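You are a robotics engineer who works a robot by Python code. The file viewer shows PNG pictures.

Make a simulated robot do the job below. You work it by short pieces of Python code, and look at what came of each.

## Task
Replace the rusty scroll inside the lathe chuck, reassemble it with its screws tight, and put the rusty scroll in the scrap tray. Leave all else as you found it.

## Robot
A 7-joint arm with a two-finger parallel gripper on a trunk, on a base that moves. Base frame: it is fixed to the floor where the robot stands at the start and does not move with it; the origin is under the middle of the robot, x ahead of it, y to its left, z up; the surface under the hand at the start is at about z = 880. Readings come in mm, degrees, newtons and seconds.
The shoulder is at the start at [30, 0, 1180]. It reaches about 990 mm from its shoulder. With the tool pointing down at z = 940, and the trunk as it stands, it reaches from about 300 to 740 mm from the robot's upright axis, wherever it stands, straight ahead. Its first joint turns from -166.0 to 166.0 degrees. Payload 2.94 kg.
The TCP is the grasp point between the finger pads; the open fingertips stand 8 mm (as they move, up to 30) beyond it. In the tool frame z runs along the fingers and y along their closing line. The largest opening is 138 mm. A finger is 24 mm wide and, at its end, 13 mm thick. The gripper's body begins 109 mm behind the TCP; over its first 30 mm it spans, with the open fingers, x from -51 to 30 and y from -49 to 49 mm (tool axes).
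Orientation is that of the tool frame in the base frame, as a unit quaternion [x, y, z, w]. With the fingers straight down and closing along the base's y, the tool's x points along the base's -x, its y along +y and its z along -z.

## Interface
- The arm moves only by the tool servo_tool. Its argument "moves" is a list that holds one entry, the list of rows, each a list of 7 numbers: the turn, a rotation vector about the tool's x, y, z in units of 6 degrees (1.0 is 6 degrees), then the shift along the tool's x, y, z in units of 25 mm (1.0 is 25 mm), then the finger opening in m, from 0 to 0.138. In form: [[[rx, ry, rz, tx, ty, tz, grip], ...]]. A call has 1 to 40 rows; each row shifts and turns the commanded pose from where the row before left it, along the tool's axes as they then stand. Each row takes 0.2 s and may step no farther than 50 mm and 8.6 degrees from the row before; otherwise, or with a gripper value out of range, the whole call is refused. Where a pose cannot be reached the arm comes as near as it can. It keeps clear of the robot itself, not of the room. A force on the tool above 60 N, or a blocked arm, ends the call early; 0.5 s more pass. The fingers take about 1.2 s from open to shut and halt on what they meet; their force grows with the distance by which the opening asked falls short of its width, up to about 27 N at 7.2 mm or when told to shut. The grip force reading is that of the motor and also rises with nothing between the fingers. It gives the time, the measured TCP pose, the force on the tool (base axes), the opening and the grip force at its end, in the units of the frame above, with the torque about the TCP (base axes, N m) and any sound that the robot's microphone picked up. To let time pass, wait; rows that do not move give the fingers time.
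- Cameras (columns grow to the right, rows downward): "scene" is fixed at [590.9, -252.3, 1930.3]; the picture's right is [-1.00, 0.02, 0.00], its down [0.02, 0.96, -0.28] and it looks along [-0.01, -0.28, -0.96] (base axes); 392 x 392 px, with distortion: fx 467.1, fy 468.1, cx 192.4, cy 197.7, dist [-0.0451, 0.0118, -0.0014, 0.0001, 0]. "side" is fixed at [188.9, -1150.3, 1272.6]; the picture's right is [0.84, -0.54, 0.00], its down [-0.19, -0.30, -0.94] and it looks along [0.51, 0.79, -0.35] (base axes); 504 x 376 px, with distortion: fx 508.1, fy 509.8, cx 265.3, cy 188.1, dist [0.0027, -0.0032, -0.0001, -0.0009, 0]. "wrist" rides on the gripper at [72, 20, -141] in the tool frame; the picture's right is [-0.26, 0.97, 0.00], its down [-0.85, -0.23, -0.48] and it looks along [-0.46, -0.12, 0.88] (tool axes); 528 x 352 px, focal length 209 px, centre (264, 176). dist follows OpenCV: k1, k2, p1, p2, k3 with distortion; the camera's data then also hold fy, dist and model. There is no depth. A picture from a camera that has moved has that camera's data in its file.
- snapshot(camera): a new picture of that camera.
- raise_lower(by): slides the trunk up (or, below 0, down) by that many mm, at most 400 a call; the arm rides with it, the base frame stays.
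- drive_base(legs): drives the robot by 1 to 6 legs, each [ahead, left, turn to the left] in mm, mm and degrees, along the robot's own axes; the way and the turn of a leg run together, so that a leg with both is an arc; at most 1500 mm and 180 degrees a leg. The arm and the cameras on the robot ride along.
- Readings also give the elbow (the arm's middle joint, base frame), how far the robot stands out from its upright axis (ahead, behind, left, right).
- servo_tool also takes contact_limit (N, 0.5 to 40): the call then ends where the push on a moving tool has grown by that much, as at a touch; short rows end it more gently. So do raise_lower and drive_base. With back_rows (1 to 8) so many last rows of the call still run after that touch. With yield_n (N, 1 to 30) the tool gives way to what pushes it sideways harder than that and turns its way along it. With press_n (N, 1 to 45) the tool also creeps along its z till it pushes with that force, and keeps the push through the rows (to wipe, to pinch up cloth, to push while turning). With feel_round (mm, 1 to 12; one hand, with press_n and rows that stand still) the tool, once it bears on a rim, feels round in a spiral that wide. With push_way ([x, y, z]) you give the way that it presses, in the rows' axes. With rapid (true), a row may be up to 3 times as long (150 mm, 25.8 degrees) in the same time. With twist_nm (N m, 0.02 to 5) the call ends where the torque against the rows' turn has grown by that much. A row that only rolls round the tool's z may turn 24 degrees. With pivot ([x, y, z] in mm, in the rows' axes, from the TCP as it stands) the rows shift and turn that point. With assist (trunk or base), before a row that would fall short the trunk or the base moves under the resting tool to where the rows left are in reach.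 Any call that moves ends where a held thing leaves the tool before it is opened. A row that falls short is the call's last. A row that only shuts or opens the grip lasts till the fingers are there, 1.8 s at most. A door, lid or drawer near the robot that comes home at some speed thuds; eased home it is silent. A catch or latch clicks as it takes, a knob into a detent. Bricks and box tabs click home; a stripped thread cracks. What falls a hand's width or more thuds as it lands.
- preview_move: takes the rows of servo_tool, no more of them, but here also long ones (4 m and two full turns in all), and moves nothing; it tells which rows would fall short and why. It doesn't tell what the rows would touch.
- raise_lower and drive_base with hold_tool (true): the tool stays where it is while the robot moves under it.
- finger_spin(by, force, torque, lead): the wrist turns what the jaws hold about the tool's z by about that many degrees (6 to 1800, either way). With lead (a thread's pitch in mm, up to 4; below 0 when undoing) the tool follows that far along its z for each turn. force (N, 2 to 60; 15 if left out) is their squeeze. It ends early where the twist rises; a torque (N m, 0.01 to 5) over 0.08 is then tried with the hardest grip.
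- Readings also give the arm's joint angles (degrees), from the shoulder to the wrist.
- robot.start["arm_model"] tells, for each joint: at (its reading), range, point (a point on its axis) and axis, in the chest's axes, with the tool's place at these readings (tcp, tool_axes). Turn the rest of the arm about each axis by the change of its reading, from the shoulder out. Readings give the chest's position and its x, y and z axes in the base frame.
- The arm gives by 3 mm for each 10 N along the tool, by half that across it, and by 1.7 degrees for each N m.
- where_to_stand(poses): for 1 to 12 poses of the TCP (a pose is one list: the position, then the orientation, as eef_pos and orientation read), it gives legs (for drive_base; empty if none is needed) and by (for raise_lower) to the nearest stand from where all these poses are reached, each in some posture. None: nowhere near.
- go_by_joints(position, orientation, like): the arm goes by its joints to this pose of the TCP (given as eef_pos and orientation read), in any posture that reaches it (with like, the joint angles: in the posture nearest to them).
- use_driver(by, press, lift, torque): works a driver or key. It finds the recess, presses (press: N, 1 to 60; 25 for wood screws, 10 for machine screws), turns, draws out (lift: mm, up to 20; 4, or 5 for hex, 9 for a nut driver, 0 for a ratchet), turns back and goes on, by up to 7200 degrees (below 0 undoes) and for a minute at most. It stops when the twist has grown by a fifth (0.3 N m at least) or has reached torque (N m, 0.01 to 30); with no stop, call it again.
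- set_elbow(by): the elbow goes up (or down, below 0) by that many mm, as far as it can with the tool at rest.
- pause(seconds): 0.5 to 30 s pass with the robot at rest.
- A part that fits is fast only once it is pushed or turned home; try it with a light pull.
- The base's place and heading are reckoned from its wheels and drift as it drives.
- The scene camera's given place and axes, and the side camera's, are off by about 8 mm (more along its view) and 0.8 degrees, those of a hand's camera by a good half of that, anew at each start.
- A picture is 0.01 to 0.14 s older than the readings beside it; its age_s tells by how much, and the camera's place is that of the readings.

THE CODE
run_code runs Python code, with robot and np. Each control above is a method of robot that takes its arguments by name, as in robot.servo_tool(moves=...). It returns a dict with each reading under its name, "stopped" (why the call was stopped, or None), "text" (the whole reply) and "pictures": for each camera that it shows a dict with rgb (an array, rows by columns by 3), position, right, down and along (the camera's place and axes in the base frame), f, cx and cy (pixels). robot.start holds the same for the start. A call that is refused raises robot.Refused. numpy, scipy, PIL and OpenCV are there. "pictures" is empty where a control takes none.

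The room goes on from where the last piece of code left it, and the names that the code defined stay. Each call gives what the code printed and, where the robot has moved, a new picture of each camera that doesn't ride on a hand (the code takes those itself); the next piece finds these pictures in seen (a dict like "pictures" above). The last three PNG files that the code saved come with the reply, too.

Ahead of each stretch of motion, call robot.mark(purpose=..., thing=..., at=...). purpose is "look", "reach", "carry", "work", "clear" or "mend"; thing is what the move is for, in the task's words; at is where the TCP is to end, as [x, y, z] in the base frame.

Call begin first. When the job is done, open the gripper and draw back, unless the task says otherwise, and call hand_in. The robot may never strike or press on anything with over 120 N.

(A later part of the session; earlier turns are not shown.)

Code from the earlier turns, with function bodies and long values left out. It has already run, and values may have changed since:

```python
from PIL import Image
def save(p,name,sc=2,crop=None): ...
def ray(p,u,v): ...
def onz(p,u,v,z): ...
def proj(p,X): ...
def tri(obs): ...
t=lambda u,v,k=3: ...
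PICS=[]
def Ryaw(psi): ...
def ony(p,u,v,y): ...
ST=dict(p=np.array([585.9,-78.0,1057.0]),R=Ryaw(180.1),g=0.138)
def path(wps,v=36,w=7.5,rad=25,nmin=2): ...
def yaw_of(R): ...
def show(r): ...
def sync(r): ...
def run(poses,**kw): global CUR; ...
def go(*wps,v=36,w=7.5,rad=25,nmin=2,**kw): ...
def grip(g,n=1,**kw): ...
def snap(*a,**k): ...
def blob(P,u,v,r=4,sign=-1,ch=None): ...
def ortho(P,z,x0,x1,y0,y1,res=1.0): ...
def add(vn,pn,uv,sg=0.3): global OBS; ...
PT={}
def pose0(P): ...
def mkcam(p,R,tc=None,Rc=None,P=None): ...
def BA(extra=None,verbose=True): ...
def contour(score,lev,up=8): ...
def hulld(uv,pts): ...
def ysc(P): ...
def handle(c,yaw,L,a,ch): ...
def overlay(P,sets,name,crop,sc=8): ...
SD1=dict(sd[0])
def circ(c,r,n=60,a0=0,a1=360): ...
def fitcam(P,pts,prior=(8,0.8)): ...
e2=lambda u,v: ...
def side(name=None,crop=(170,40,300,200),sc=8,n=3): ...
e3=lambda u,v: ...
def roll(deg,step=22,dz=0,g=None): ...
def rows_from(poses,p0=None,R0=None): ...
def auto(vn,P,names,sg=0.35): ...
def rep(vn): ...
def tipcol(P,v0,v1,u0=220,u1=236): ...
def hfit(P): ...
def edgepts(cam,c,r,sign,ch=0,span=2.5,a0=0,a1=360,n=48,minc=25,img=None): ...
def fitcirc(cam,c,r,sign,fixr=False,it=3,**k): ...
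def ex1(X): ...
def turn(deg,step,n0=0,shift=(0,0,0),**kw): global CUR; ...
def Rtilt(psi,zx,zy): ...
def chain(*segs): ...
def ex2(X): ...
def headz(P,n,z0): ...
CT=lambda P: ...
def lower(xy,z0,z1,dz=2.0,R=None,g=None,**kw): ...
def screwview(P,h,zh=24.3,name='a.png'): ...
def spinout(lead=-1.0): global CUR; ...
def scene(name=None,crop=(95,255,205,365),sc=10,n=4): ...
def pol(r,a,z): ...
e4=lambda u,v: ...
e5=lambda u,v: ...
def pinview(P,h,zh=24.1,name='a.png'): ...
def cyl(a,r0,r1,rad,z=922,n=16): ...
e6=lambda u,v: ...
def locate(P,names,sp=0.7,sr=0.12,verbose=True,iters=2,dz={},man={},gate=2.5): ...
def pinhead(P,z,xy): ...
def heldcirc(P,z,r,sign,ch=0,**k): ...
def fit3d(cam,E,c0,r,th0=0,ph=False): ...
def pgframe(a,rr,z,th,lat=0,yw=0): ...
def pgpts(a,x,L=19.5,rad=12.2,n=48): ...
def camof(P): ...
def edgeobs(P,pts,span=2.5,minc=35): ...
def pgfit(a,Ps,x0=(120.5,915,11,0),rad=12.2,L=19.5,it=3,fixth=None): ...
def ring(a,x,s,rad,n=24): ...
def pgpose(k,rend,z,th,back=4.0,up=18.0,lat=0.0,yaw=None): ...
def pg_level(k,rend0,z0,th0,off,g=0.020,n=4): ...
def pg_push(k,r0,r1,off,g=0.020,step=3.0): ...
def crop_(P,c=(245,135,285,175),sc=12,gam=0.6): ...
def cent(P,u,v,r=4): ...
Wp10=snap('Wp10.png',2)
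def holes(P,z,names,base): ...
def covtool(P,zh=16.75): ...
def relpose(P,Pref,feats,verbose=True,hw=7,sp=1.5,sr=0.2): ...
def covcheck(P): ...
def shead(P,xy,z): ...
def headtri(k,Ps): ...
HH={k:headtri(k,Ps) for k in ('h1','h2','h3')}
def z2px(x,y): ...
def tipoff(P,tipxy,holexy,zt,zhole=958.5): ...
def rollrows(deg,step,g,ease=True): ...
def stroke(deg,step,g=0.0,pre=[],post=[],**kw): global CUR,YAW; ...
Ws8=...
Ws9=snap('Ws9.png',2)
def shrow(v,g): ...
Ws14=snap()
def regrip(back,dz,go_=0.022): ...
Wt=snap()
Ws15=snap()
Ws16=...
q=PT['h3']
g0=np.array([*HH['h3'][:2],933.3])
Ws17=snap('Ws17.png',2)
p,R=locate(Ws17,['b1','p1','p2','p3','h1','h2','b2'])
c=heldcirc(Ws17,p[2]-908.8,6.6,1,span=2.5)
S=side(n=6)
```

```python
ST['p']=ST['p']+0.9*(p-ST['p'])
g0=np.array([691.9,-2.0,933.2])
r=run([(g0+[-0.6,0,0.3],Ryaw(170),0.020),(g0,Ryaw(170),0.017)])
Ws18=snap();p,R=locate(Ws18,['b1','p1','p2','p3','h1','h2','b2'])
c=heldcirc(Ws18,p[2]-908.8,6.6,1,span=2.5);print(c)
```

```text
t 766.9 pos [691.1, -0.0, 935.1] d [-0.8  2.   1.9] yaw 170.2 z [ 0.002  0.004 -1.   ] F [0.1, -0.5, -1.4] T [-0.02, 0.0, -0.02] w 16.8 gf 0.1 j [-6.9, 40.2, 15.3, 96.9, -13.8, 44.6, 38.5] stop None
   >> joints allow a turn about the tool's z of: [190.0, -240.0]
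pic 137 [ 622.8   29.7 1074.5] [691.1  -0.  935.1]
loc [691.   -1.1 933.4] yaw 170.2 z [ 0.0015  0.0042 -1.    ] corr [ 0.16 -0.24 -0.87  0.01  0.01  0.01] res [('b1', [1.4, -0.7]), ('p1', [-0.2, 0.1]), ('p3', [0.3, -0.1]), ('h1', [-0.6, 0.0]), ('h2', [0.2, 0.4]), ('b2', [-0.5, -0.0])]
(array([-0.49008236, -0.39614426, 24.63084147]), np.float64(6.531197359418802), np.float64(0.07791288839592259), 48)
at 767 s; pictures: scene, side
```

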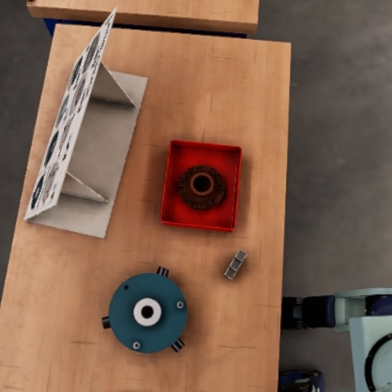

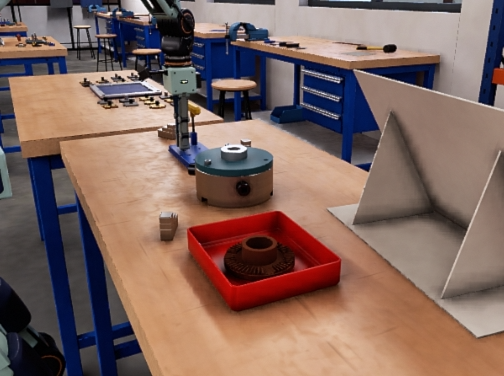

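```python
g1=ST['p']+np.array([0.6,-0.7,0.0])
r=run([(g1,Ryaw(170),0.0)]*2)
Ws19=snap();p1_,R1_=locate(Ws19,['b1','p1','p2','p3','h1','h2','b2']);zh=p1_[2]-908.8
c=heldcirc(Ws19,zh,6.6,1,span=2.5);print(c)
ST['p']=ST['p']+0.6*(p1_-ST['p']);g1=ST['p']+[0.5,0,0]
h=np.r_[PT['sC'][:2],958.5]
robot.mark(purpose="carry", thing="screw", at=[*h[:2].round(1),995.0])
ps=chain(lambda:path([(g1+[0,0,22],None,0)],v=11,nmin=2)[:-1],lambda:path([(g1+[-6,-16,108],172,0),([692,-160,1044],262,0),([h[0]-1,h[1]+8,1038],352,0),([h[0],h[1],1014],355,0)],v=26,w=8.3,rad=28));print(len(ps))
r=run(ps)
Ws20=snap('Ws20.png',2);p,R=locate(Ws20,['hub','b1','p1','p2','h1','h2'])
screwview(Ws20,h,zh)
```

```text
t 767.9 pos [692.1, -1.6, 934.7] d [-0.4  1.1  1.5] yaw 170.2 z [ 0.002  0.004 -1.   ] F [-1.0, -0.3, 0.2] T [0.0, -0.01, 0.03] w 11.5 gf 27.2 j [-6.9, 40.3, 15.3, 96.7, -13.8, 44.7, 38.5] stop None
   >> joints allow a turn about the tool's z of: [190.0, -240.0]
pic 138 [ 624.7   29.3 1076.2] [692.1  -1.6 934.7]
loc [691.9  -1.7 933.5] yaw 170.2 z [ 0.0012  0.0053 -1.    ] corr [-0.38  0.12 -1.48  0.06  0.01  0.  ] res [('b1', [1.8, -0.6]), ('p1', [0.0, 0.2]), ('p2', [-1.3, -0.1]), ('h1', [-0.2, 0.1]), ('h2', [0.2, 0.1]), ('b2', [-0.1, -0.1])]
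(array([ 0.37218961, -0.23268737, 24.65453528]), np.float64(6.430266579799381), np.float64(0.2890578314796901), 42)
31
t 774.6 pos [723.2, -339.8, 1015.7] d [2.  1.6 1.7] yaw 355.2 z [ 0.006  0.002 -1.   ] F [-0.6, 0.1, 0.1] T [-0.01, 0.02, 0.0] w 11.5 gf 27.1 j [51.5, 47.4, 52.3, 86.4, -39.6, 65.6, -166.8] stop None
   >> joints allow a turn about the tool's z of: [360.0, -10.0]
pic 139 [ 793.3 -366.7 1157.2] [ 723.2 -339.8 1015.7]
loc [ 723.7 -340.2 1015.6] yaw 355.2 z [ 7.3e-03  9.0e-04 -1.0e+00] corr [-0.04  0.02 -0.12  0.01  0.01  0.06] res [('hub', [-0.0, -0.1]), ('b1', [-1.1, 0.0]), ('p1', [0.1, 0.1]), ('p2', [-0.0, -0.1]), ('h1', [0.4, 0.2]), ('h2', [0.1, 0.0])]
at 775 s; pictures: scene, side, Ws20.png, a.png
```

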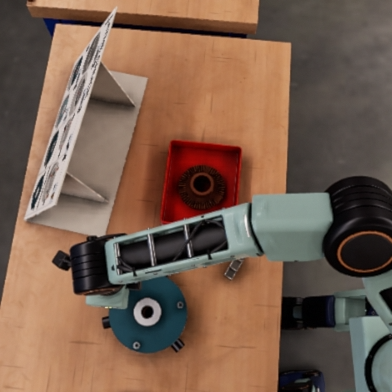

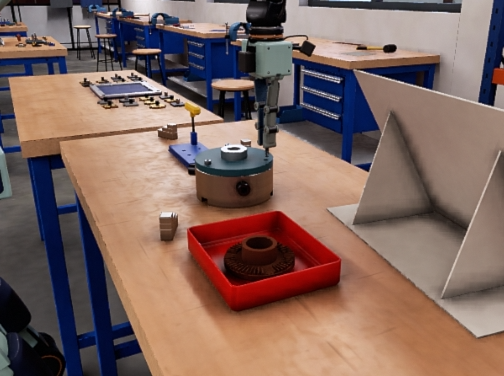

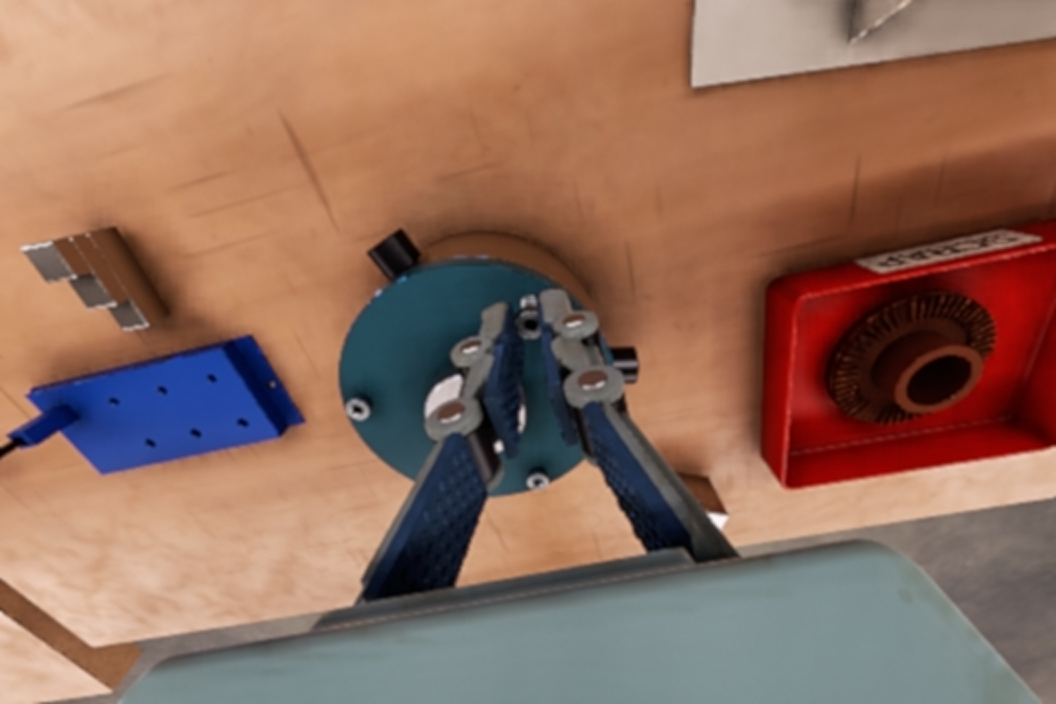

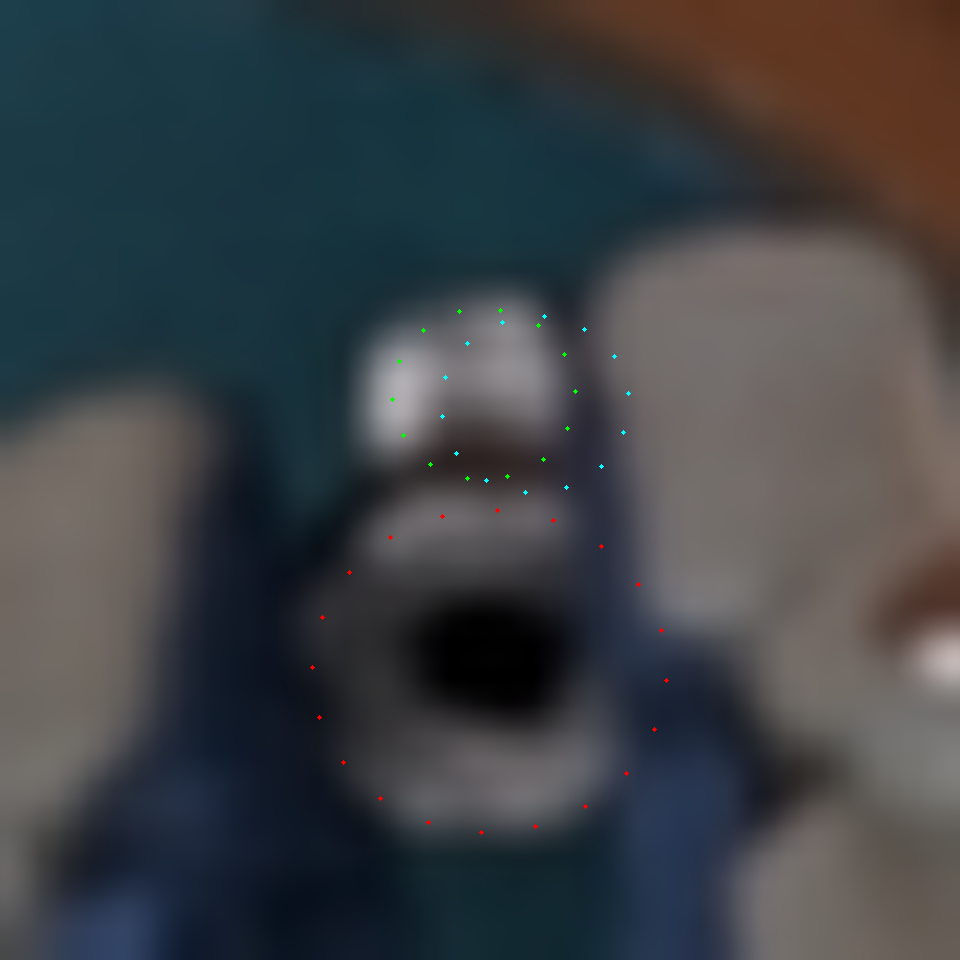

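```python
d=tipoff(Ws20,(463,383),(528,394),52.4);tt=onz(CT(Ws20),*z2px(463,383),52.4)
t1=ST['p']+np.array([0.8*d[0],0.8*d[1],-2.4])
Rc=Rtilt(355,-0.003,0)
r=run([(t1+[0,0,1.0],Ryaw(355),0.0),(t1,Ryaw(355),0.0)])
Ws21=snap();p,R=locate(Ws21,['hub','b1','p1','p2','h1','h2'])
screwview(Ws21,h,zh)
print('tip',p+R@tt,h)
S=side('b.png',(245,135,285,175),24,n=6)
```

```text
tip in tool [ 0.71 -0.68 52.4 ] tip [ 724.85 -339.51  963.19] hole [ 721.73 -341.31  958.5 ] move [-3.12 -1.8  -4.69]
t 775.2 pos [719.6, -341.5, 1012.2] d [0.9 1.4 0.6] yaw 355.2 z [ 0.006  0.002 -1.   ] F [0.4, -1.2, -0.4] T [0.01, 0.0, -0.01] w 11.5 gf 26.9 j [52.0, 47.4, 52.2, 87.1, -39.7, 65.0, -166.7] stop None
   >> joints allow a turn about the tool's z of: [360.0, -20.0]
pic 140 [ 789.6 -368.4 1154.6] [ 719.6 -341.5 1012.2]
loc [ 720.7 -341.8 1012.4] yaw 355.1 z [ 0.0076  0.0022 -1.    ] corr [ 0.59  0.03 -0.22  0.03 -0.02 -0.02] res [('hub', [0.0, -0.2]), ('b1', [-0.9, 0.1]), ('p1', [0.3, -0.1]), ('p2', [0.0, 0.0]), ('h1', [0.1, 0.0]), ('h2', [-0.1, 0.0])]
tip [ 721.84832474 -341.06552153  960.05544871] [ 721.16888658 -341.41177138  958.5       ]
at 775 s; pictures: scene, side, a.png, b.png
```

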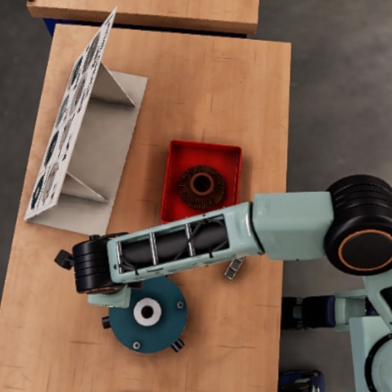

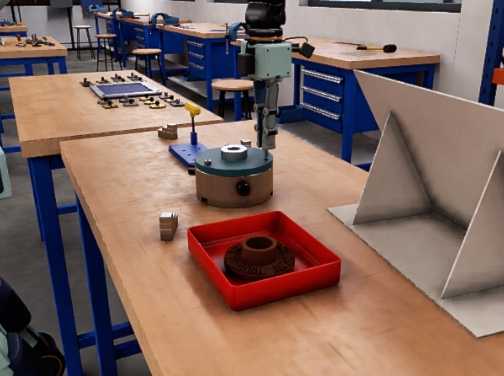

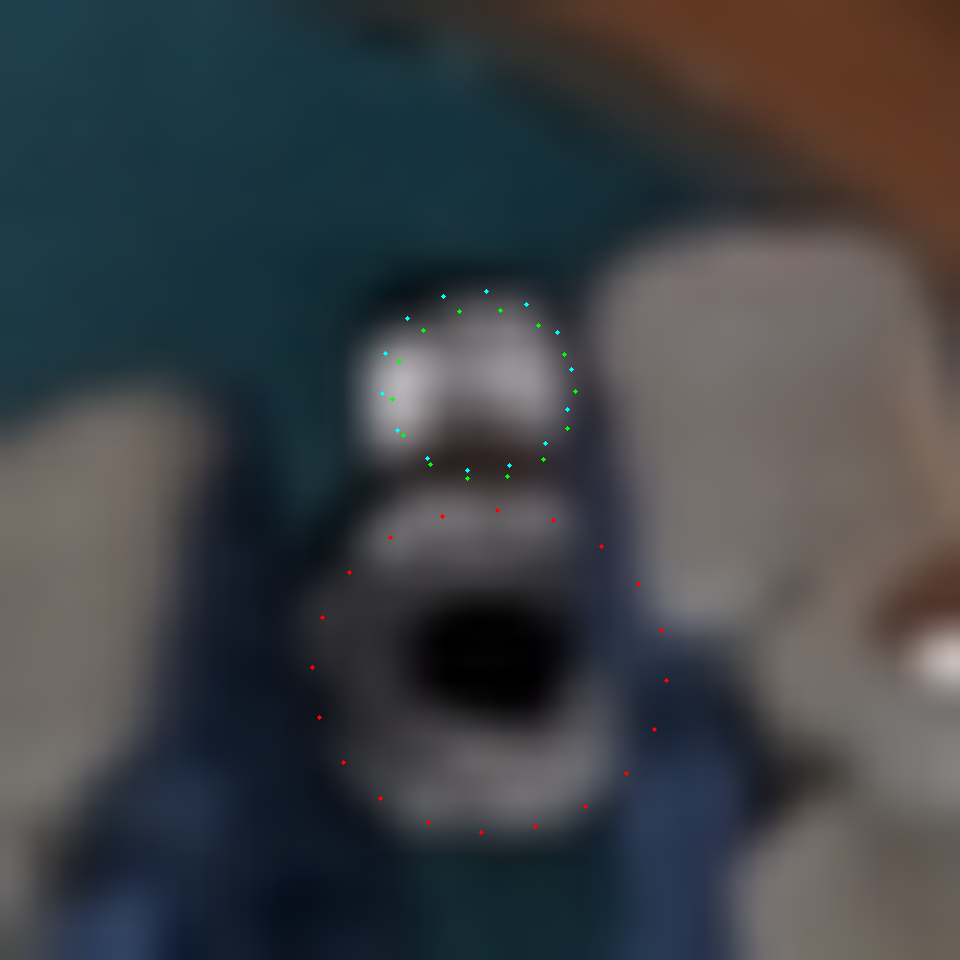

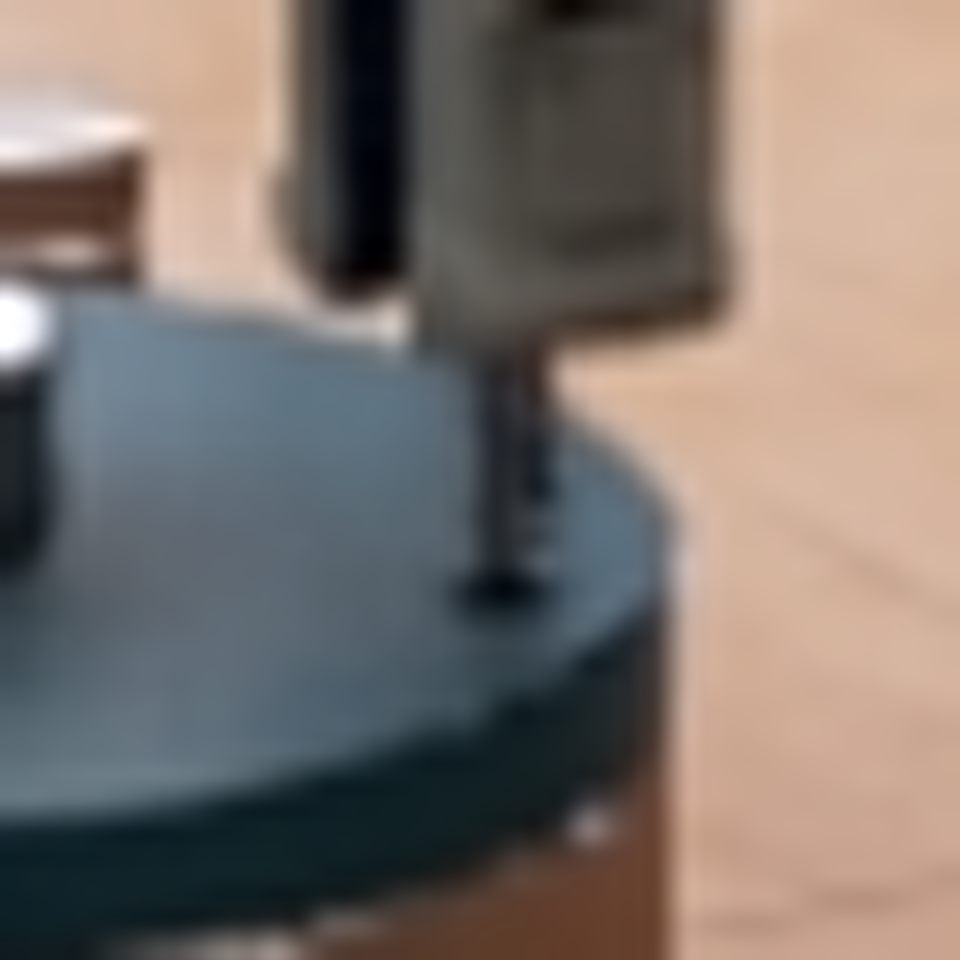

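```python
xy=ST['p'][:2]+[-0.35,0.15];z0=ST['p'][2]
r=run([(np.array([*xy,z0-d]),Ryaw(355),0.0) for d in (0.6,2.0,3.8,6,8.5,11,13.5,15.5,17,18.5,20,21.5)],contact_limit=5)
Ws22=snap();p,R=locate(Ws22,['hub','b1','p1','p2','h1','h2'])
screwview(Ws22,h,zh)
```

```text
t 778.1 pos [719.8, -340.9, 994.9] d [1.5 1.8 4.8] yaw 355.2 z [ 0.006  0.002 -1.   ] F [-1.1, 0.1, 1.1] T [0.0, 0.0, 0.02] w 11.5 gf 27.1 j [51.5, 48.4, 51.2, 88.0, -40.6, 63.1, -166.0] stop stopped in row 12: the force on the tool changed by as much as was asked; the commanded pose now lies on the row's line, as far along as the tool got
   >> joints allow a turn about the tool's z of: [360.0, -20.0]
   >> stopped in row 12: the force on the tool changed by as much as was asked; the commanded pose now lies on the row's line, as far along as the tool got
pic 141 [ 789.5 -367.7 1137.3] [ 719.8 -340.9  994.9]
loc [ 720.3 -340.9  995.3] yaw 355.1 z [ 0.0064  0.0012 -1.    ] corr [ 0.22  0.32 -0.09  0.01  0.01  0.02] res [('hub', [-0.1, -0.1]), ('b1', [-0.3, 0.4]), ('p1', [0.0, -0.2]), ('p2', [-0.1, -0.1]), ('h1', [0.2, 0.0]), ('h2', [0.2, 0.0])]
at 778 s; pictures: scene, side, a.png
```

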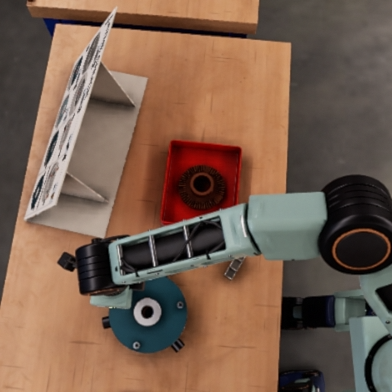

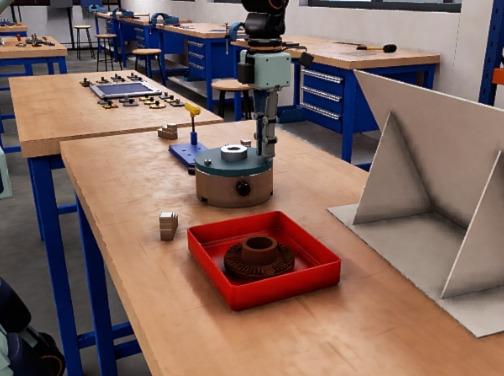

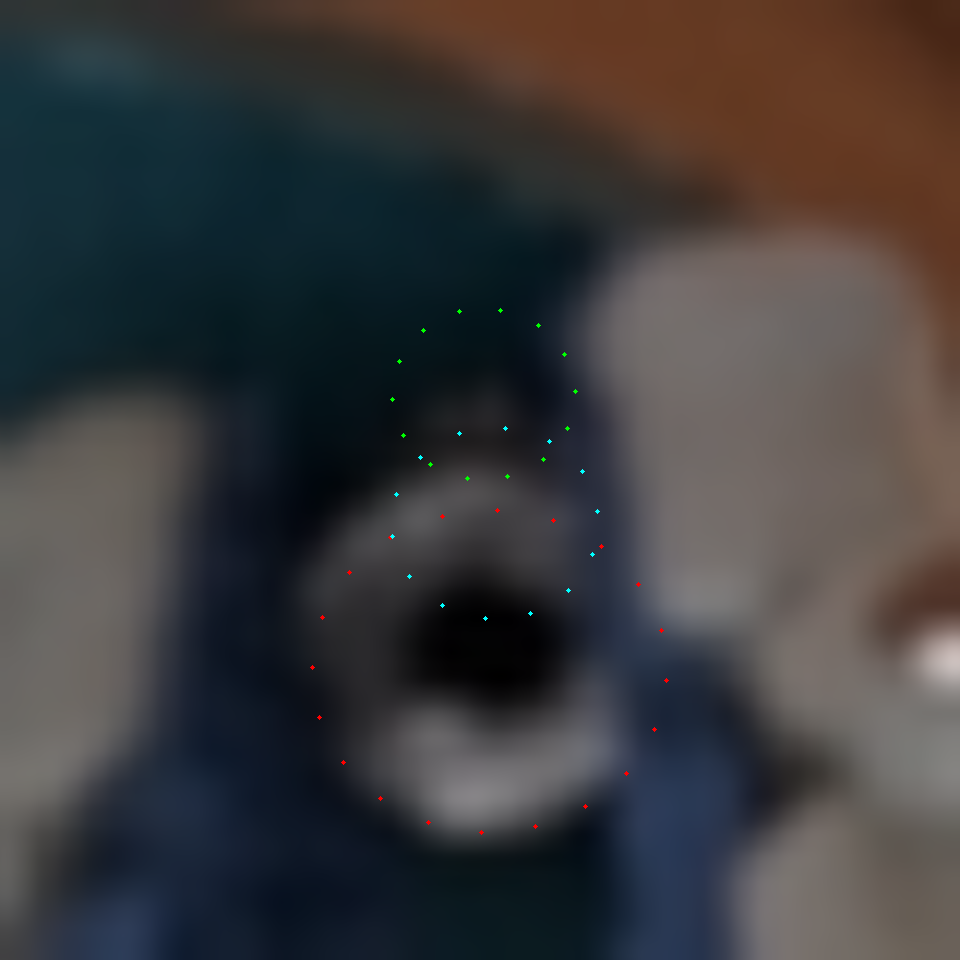

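```python
ST['p']=p.copy();ST['R']=Ryaw(355);YAW=355.0
robot.mark(purpose="work", thing="screw", at=[721.2,-341.4,989.5])
r=stroke(350,13,0.0,pre=[shrow([0.4,-0.2,0],0.0)],press_n=3,twist_nm=0.15)
Ws23=snap();p,R=locate(Ws23,['hub','b1','p1','p2','h1','h2'])
if not r['stopped']:
    r=regrip(352,-0.3*r['contact_force'][2])
    Wt=snap();p,R=locate(Wt,['hub','b1','p1','p2','h1','h2'])
    r=stroke(360,20,0.0,twist_nm=0.15)
    Ws24=snap();p,R=locate(Ws24,['hub','b1','p1','p2','h1','h2'])
    Image.fromarray(np.hstack([crop_(P) for P in (Ws23,Wt,Ws24)])).save('a.png')
```

```text
t 784.5 pos [719.7, -340.8, 994.2] d [-0.6  0.1 -1.1] yaw 5.2 z [ 0.002 -0.002 -1.   ] F [-1.4, 0.7, 2.4] T [-0.02, 0.04, 0.02] w 11.5 gf 27.3 j [-2.1, 41.5, -30.7, 87.7, 23.6, 57.3, 139.9] stop None
   >> joints allow a turn about the tool's z of: [50.0, -360.0]
   YAW 5.0
pic 142 [ 793.4 -354.8 1135.1] [ 719.7 -340.8  994.2]
loc [ 720.1 -340.6  993.6] yaw 5.7 z [ 2.1e-03 -9.0e-04 -1.0e+00] corr [ 0.09  0.57 -0.41  0.05  0.01  0.63] res [('hub', [-0.1, -0.4]), ('b1', [-1.5, -0.5]), ('p1', [0.1, 0.1]), ('p2', [-0.0, 0.3]), ('h1', [0.3, 0.2]), ('h2', [0.2, 0.2])]
t 789.4 pos [721.7, -340.8, 993.6] d [ 1.4  0.1 -1.7] yaw 357.5 z [ 0.004 -0.002 -1.   ] F [0.7, 2.9, 0.3] T [0.04, 0.02, 0.02] w 11.5 gf 26.5 j [49.2, 47.3, 47.6, 87.3, -37.9, 62.2, -170.2] stop None
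   >> joints allow a turn about the tool's z of: [360.0, -10.0]
   YAW 357.0
pic 143 [ 794.  -363.6 1135.6] [ 721.7 -340.8  993.6]
loc [ 722.5 -340.7  993.8] yaw 357.6 z [ 0.0044 -0.0015 -1.    ] corr [-0.13  0.07 -0.17 -0.03  0.    0.07] res [('hub', [-0.0, -0.0]), ('b1', [-1.4, -0.3]), ('p1', [0.1, -0.0]), ('p2', [0.1, 0.0]), ('h1', [0.2, 0.2]), ('h2', [0.2, 0.2])]
t 793.8 pos [723.4, -340.7, 993.2] d [ 3.1  0.2 -2.1] yaw 357.3 z [ 0.002 -0.    -1.   ] F [3.0, 2.3, 0.3] T [0.06, -0.06, -0.01] w 11.5 gf 27.2 j [-3.2, 42.1, -32.6, 87.4, 25.3, 57.9, 146.6] stop None
   >> joints allow a turn about the tool's z of: [40.0, -360.0]
   YAW -3.0
pic 144 [ 792.3 -365.7 1134.8] [ 723.4 -340.7  993.2]
loc [ 722.3 -340.9  992.9] yaw 357.6 z [ 1.4e-03 -5.0e-04 -1.0e+00] corr [-0.23  0.53 -0.47 -0.02  0.05  0.42] res [('hub', [-0.3, -0.3]), ('b1', [-0.7, 0.2]), ('p1', [0.0, -0.0]), ('p2', [0.1, -0.0]), ('h1', [0.4, 0.2]), ('h2', [0.3, 0.1])]
at 794 s; pictures: scene, side, a.png
```

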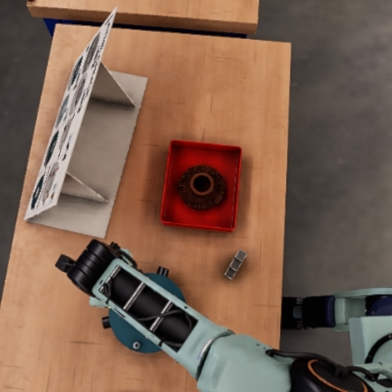

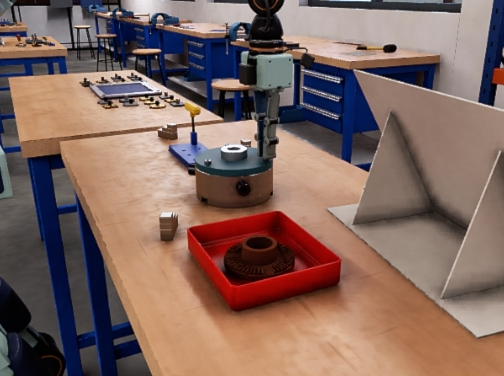

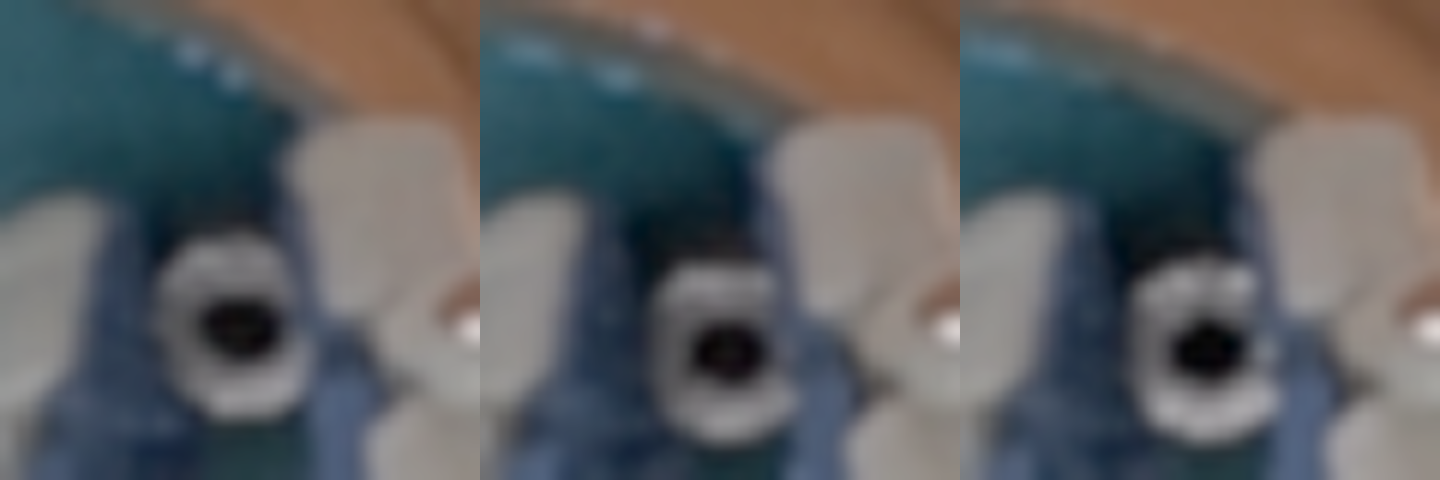

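```python
for i in range(2):
    pre=[shrow([-0.7 if i==0 else 0,0.3 if i==0 else 0,-1.25],0.022)]
    r=stroke(-360,23.3,0.022,pre=pre,post=[[0,0,0,0,0,0,0.0]])
    r=stroke(360,20,0.0,twist_nm=0.15)
    Ws25=snap();p,R=locate(Ws25,['hub','b1','p1','p2','h1','h2'])
    if r['stopped']: break
S=side('b.png',(245,135,285,175),24,n=6)
# where the key stands now
def keyview(P,name,crop,sc=4):
    d=np.array([np.cos(np.radians(83.6)),np.sin(np.radians(83.6)),0]);c=np.array([738.7,35.1,1003.0])
    overlay(P,[proj(P['cam'],np.array([c+s*d for s in np.linspace(-40,40,17)])),proj(P['cam'],np.array([[738.8,35,z] for z in np.linspace(930,985,12)]))],name,crop,sc)
keyview(Wp10,'a.png',(350,0,528,140),6);keyview(Ws9,'c.png',(340,150,528,290),6)
```

```text
t 798.2 pos [721.2, -341.5, 993.7] d [ 0.9 -0.6 -1.6] yaw 357.4 z [ 0.002 -0.    -1.   ] F [-0.2, 1.1, -0.8] T [-0.01, 0.04, 0.04] w 11.5 gf 27.2 j [49.7, 47.7, 48.3, 87.6, -38.6, 62.4, -169.7] stop None
   >> joints allow a turn about the tool's z of: [360.0, -10.0]
   YAW 357.0
t 802.6 pos [720.4, -341.7, 993.3] d [ 0.1 -0.8 -2. ] yaw 357.0 z [ 0.     0.004 -1.   ] F [2.6, 0.4, -0.1] T [-0.02, -0.08, 0.0] w 11.5 gf 26.7 j [-3.7, 42.4, -33.5, 87.6, 26.3, 57.9, 146.0] stop None
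   >> joints allow a turn about the tool's z of: [50.0, -360.0]
   YAW -3.0
pic 145 [ 792.6 -365.5 1133.7] [ 720.4 -341.7  993.3]
loc [ 721.2 -341.2  991.9] yaw 357.5 z [ 6.0e-04  2.3e-03 -1.0e+00] corr [ 0.04  0.41 -1.07 -0.04  0.02  0.42] res [('hub', [-0.3, -0.4]), ('b1', [-1.4, -0.5]), ('p1', [0.2, 0.3]), ('p2', [0.1, 0.3]), ('h1', [0.4, 0.2]), ('h2', [0.2, 0.0])]
t 807.2 pos [719.9, -341.6, 993.0] d [-0.4 -0.7 -2.3] yaw 357.3 z [ 0.002 -0.002 -1.   ] F [-0.1, 0.0, -0.1] T [-0.03, 0.03, -0.02] w 11.5 gf 26.6 j [49.4, 47.6, 47.8, 87.8, -38.4, 62.0, -169.5] stop None
   >> joints allow a turn about the tool's z of: [360.0, -10.0]
   YAW 357.0
t 812.1 pos [719.8, -341.3, 990.9] d [-0.5 -0.4 -4.4] yaw 357.4 z [ 0.002 -0.002 -1.   ] F [-1.4, 2.0, -1.5] T [0.0, 0.02, -0.01] w 11.5 gf 27.0 j [-3.4, 42.2, -32.7, 87.8, 25.4, 57.4, 146.3] stop None
   >> joints allow a turn about the tool's z of: [50.0, -360.0]
   YAW -3.0
pic 146 [ 791.4 -364.  1132.5] [ 719.8 -341.3  990.9]
loc [ 720.7 -341.   990.7] yaw 357.4 z [ 0.0022 -0.002  -1.    ] corr [ 0.5   0.11 -0.44 -0.04 -0.03  0.  ] res [('hub', [-0.1, -0.1]), ('b1', [-1.4, -0.2]), ('p1', [0.1, 0.1]), ('p2', [-0.1, -0.1]), ('h1', [0.4, 0.0]), ('h2', [0.1, 0.0])]
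at 812 s; pictures: scene, side, b.png, a.png, c.png
```

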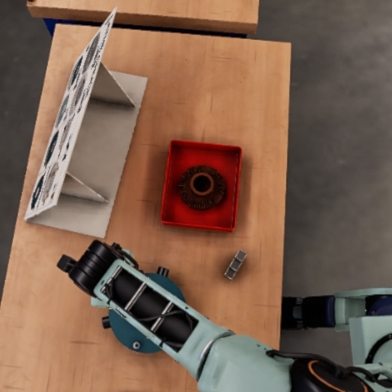

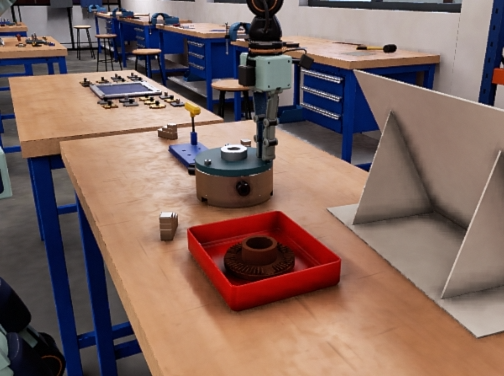

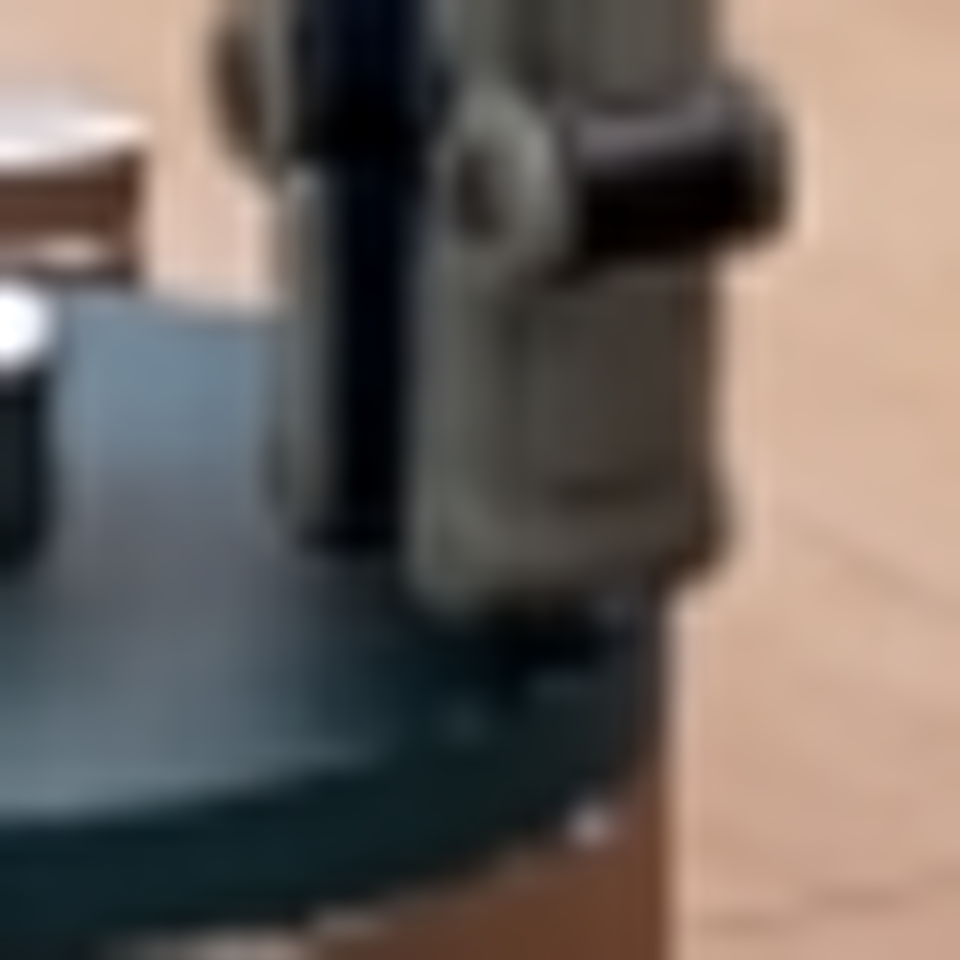

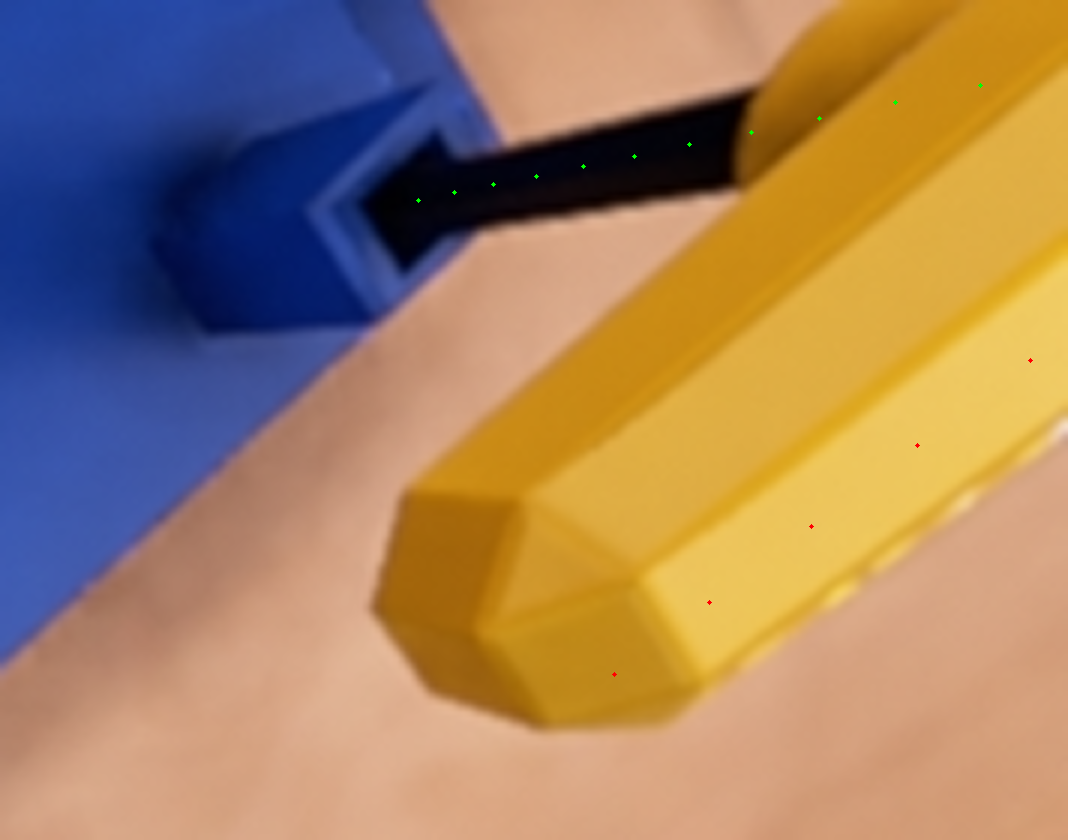

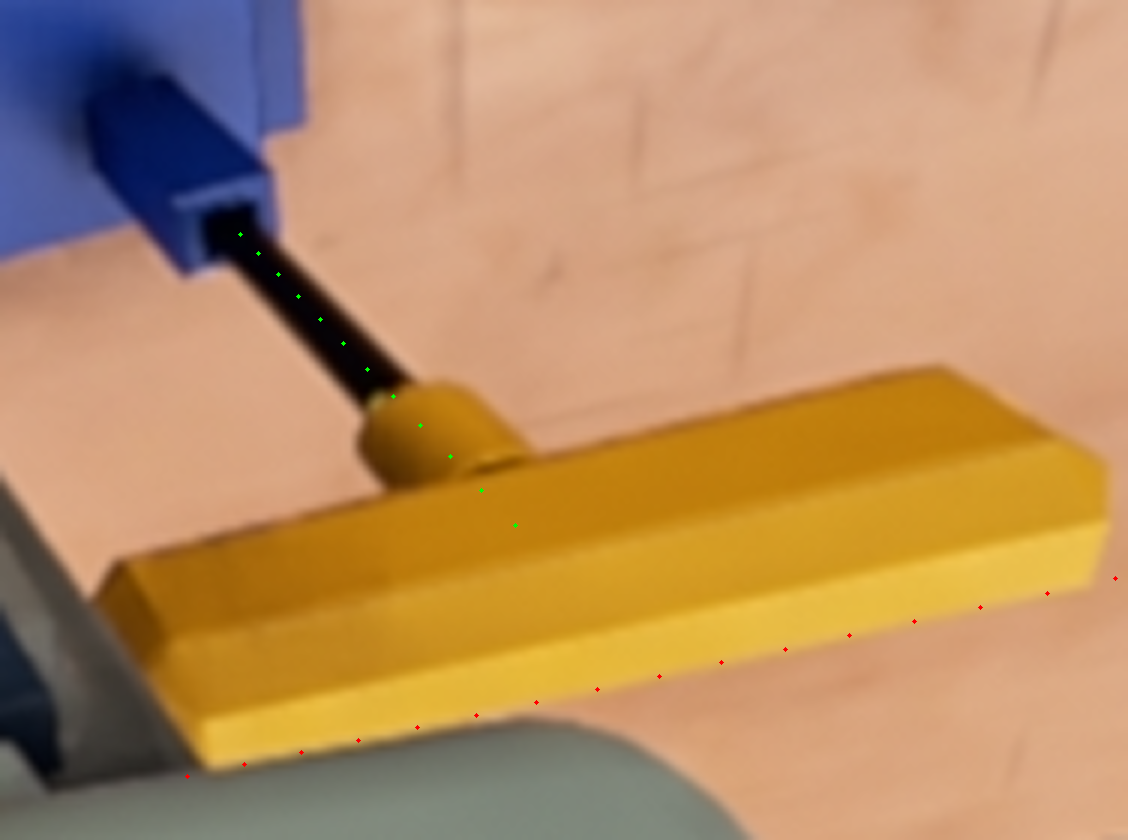

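```python
ST['p']=np.array([720.9,-341.3,991.0]);ST['R']=Ryaw(-2.8)
robot.mark(purpose="clear", thing="screw", at=[721.0,-341.3,1015])
r=grip(22)
g0=np.array([738.8,35.0,1005.0])
robot.mark(purpose="reach", thing="key", at=g0.tolist())
r=go((ST['p']+[0,0,26],0,22),([730,-160,1056],55,34),(g0+[-1,-8,56],83.6,34),(g0+[0,0,24],83.6,34),(g0,83.6,34),v=30,w=8.0,rad=22)
Wk0=snap('Wk0.png',2);p,R=locate(Wk0,['b2','b1','p1','p2','p3','h1','h2','h3'])
save(PICS[2],'b.png',2)
Image.fromarray(np.hstack([crop_(P,(200,60,330,260),5,1) for P in (PICS[2],Wk0)])).save('a.png')
print(PICS[2].get('pose',[None])[0],PICS[3].get('pose',[None])[0])
```

```text
t 813.3 pos [720.6, -341.3, 991.4] d [-0.3  0.   0.4] yaw 357.4 z [ 0.002 -0.002 -1.   ] F [0.5, -0.4, -0.2] T [0.02, 0.01, 0.0] w 21.7 gf 0.1 j [-3.4, 42.2, -32.7, 87.7, 25.4, 57.6, 146.3] stop None
   >> mean force: [-0.26, 0.25, -0.93]
   >> joints allow a turn about the tool's z of: [50.0, -360.0]
t 817.5 pos [737.1, 35.2, 1006.1] d [-1.7  0.2  1.1] yaw 83.8 z [ 0.003 -0.    -1.   ] F [0.4, -0.2, -0.4] T [-0.02, 0.0, -0.01] w 34.0 gf 0.1 j [-28.2, 41.0, -12.2, 80.5, 9.2, 59.5, 110.5] stop None
   >> joints allow a turn about the tool's z of: [90.0, -320.0]
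pic 147 [ 764.3  104.6 1147.4] [ 737.1   35.2 1006.1]
loc [ 736.7   35.1 1006.3] yaw 83.8 z [ 1.e-03 -4.e-04 -1.e+00] corr [-0.25 -0.06  0.04 -0.03  0.01 -0.  ] res [('b2', [0.3, 0.0]), ('p1', [0.1, 0.1]), ('p2', [-0.5, 0.2]), ('p3', [-1.3, -0.4]), ('h1', [0.2, 0.2]), ('h2', [0.3, -0.2])]
None [ 738.76348251   35.14486422 1004.97239429]
at 817 s; pictures: scene, side, Wk0.png, b.png, a.png
```

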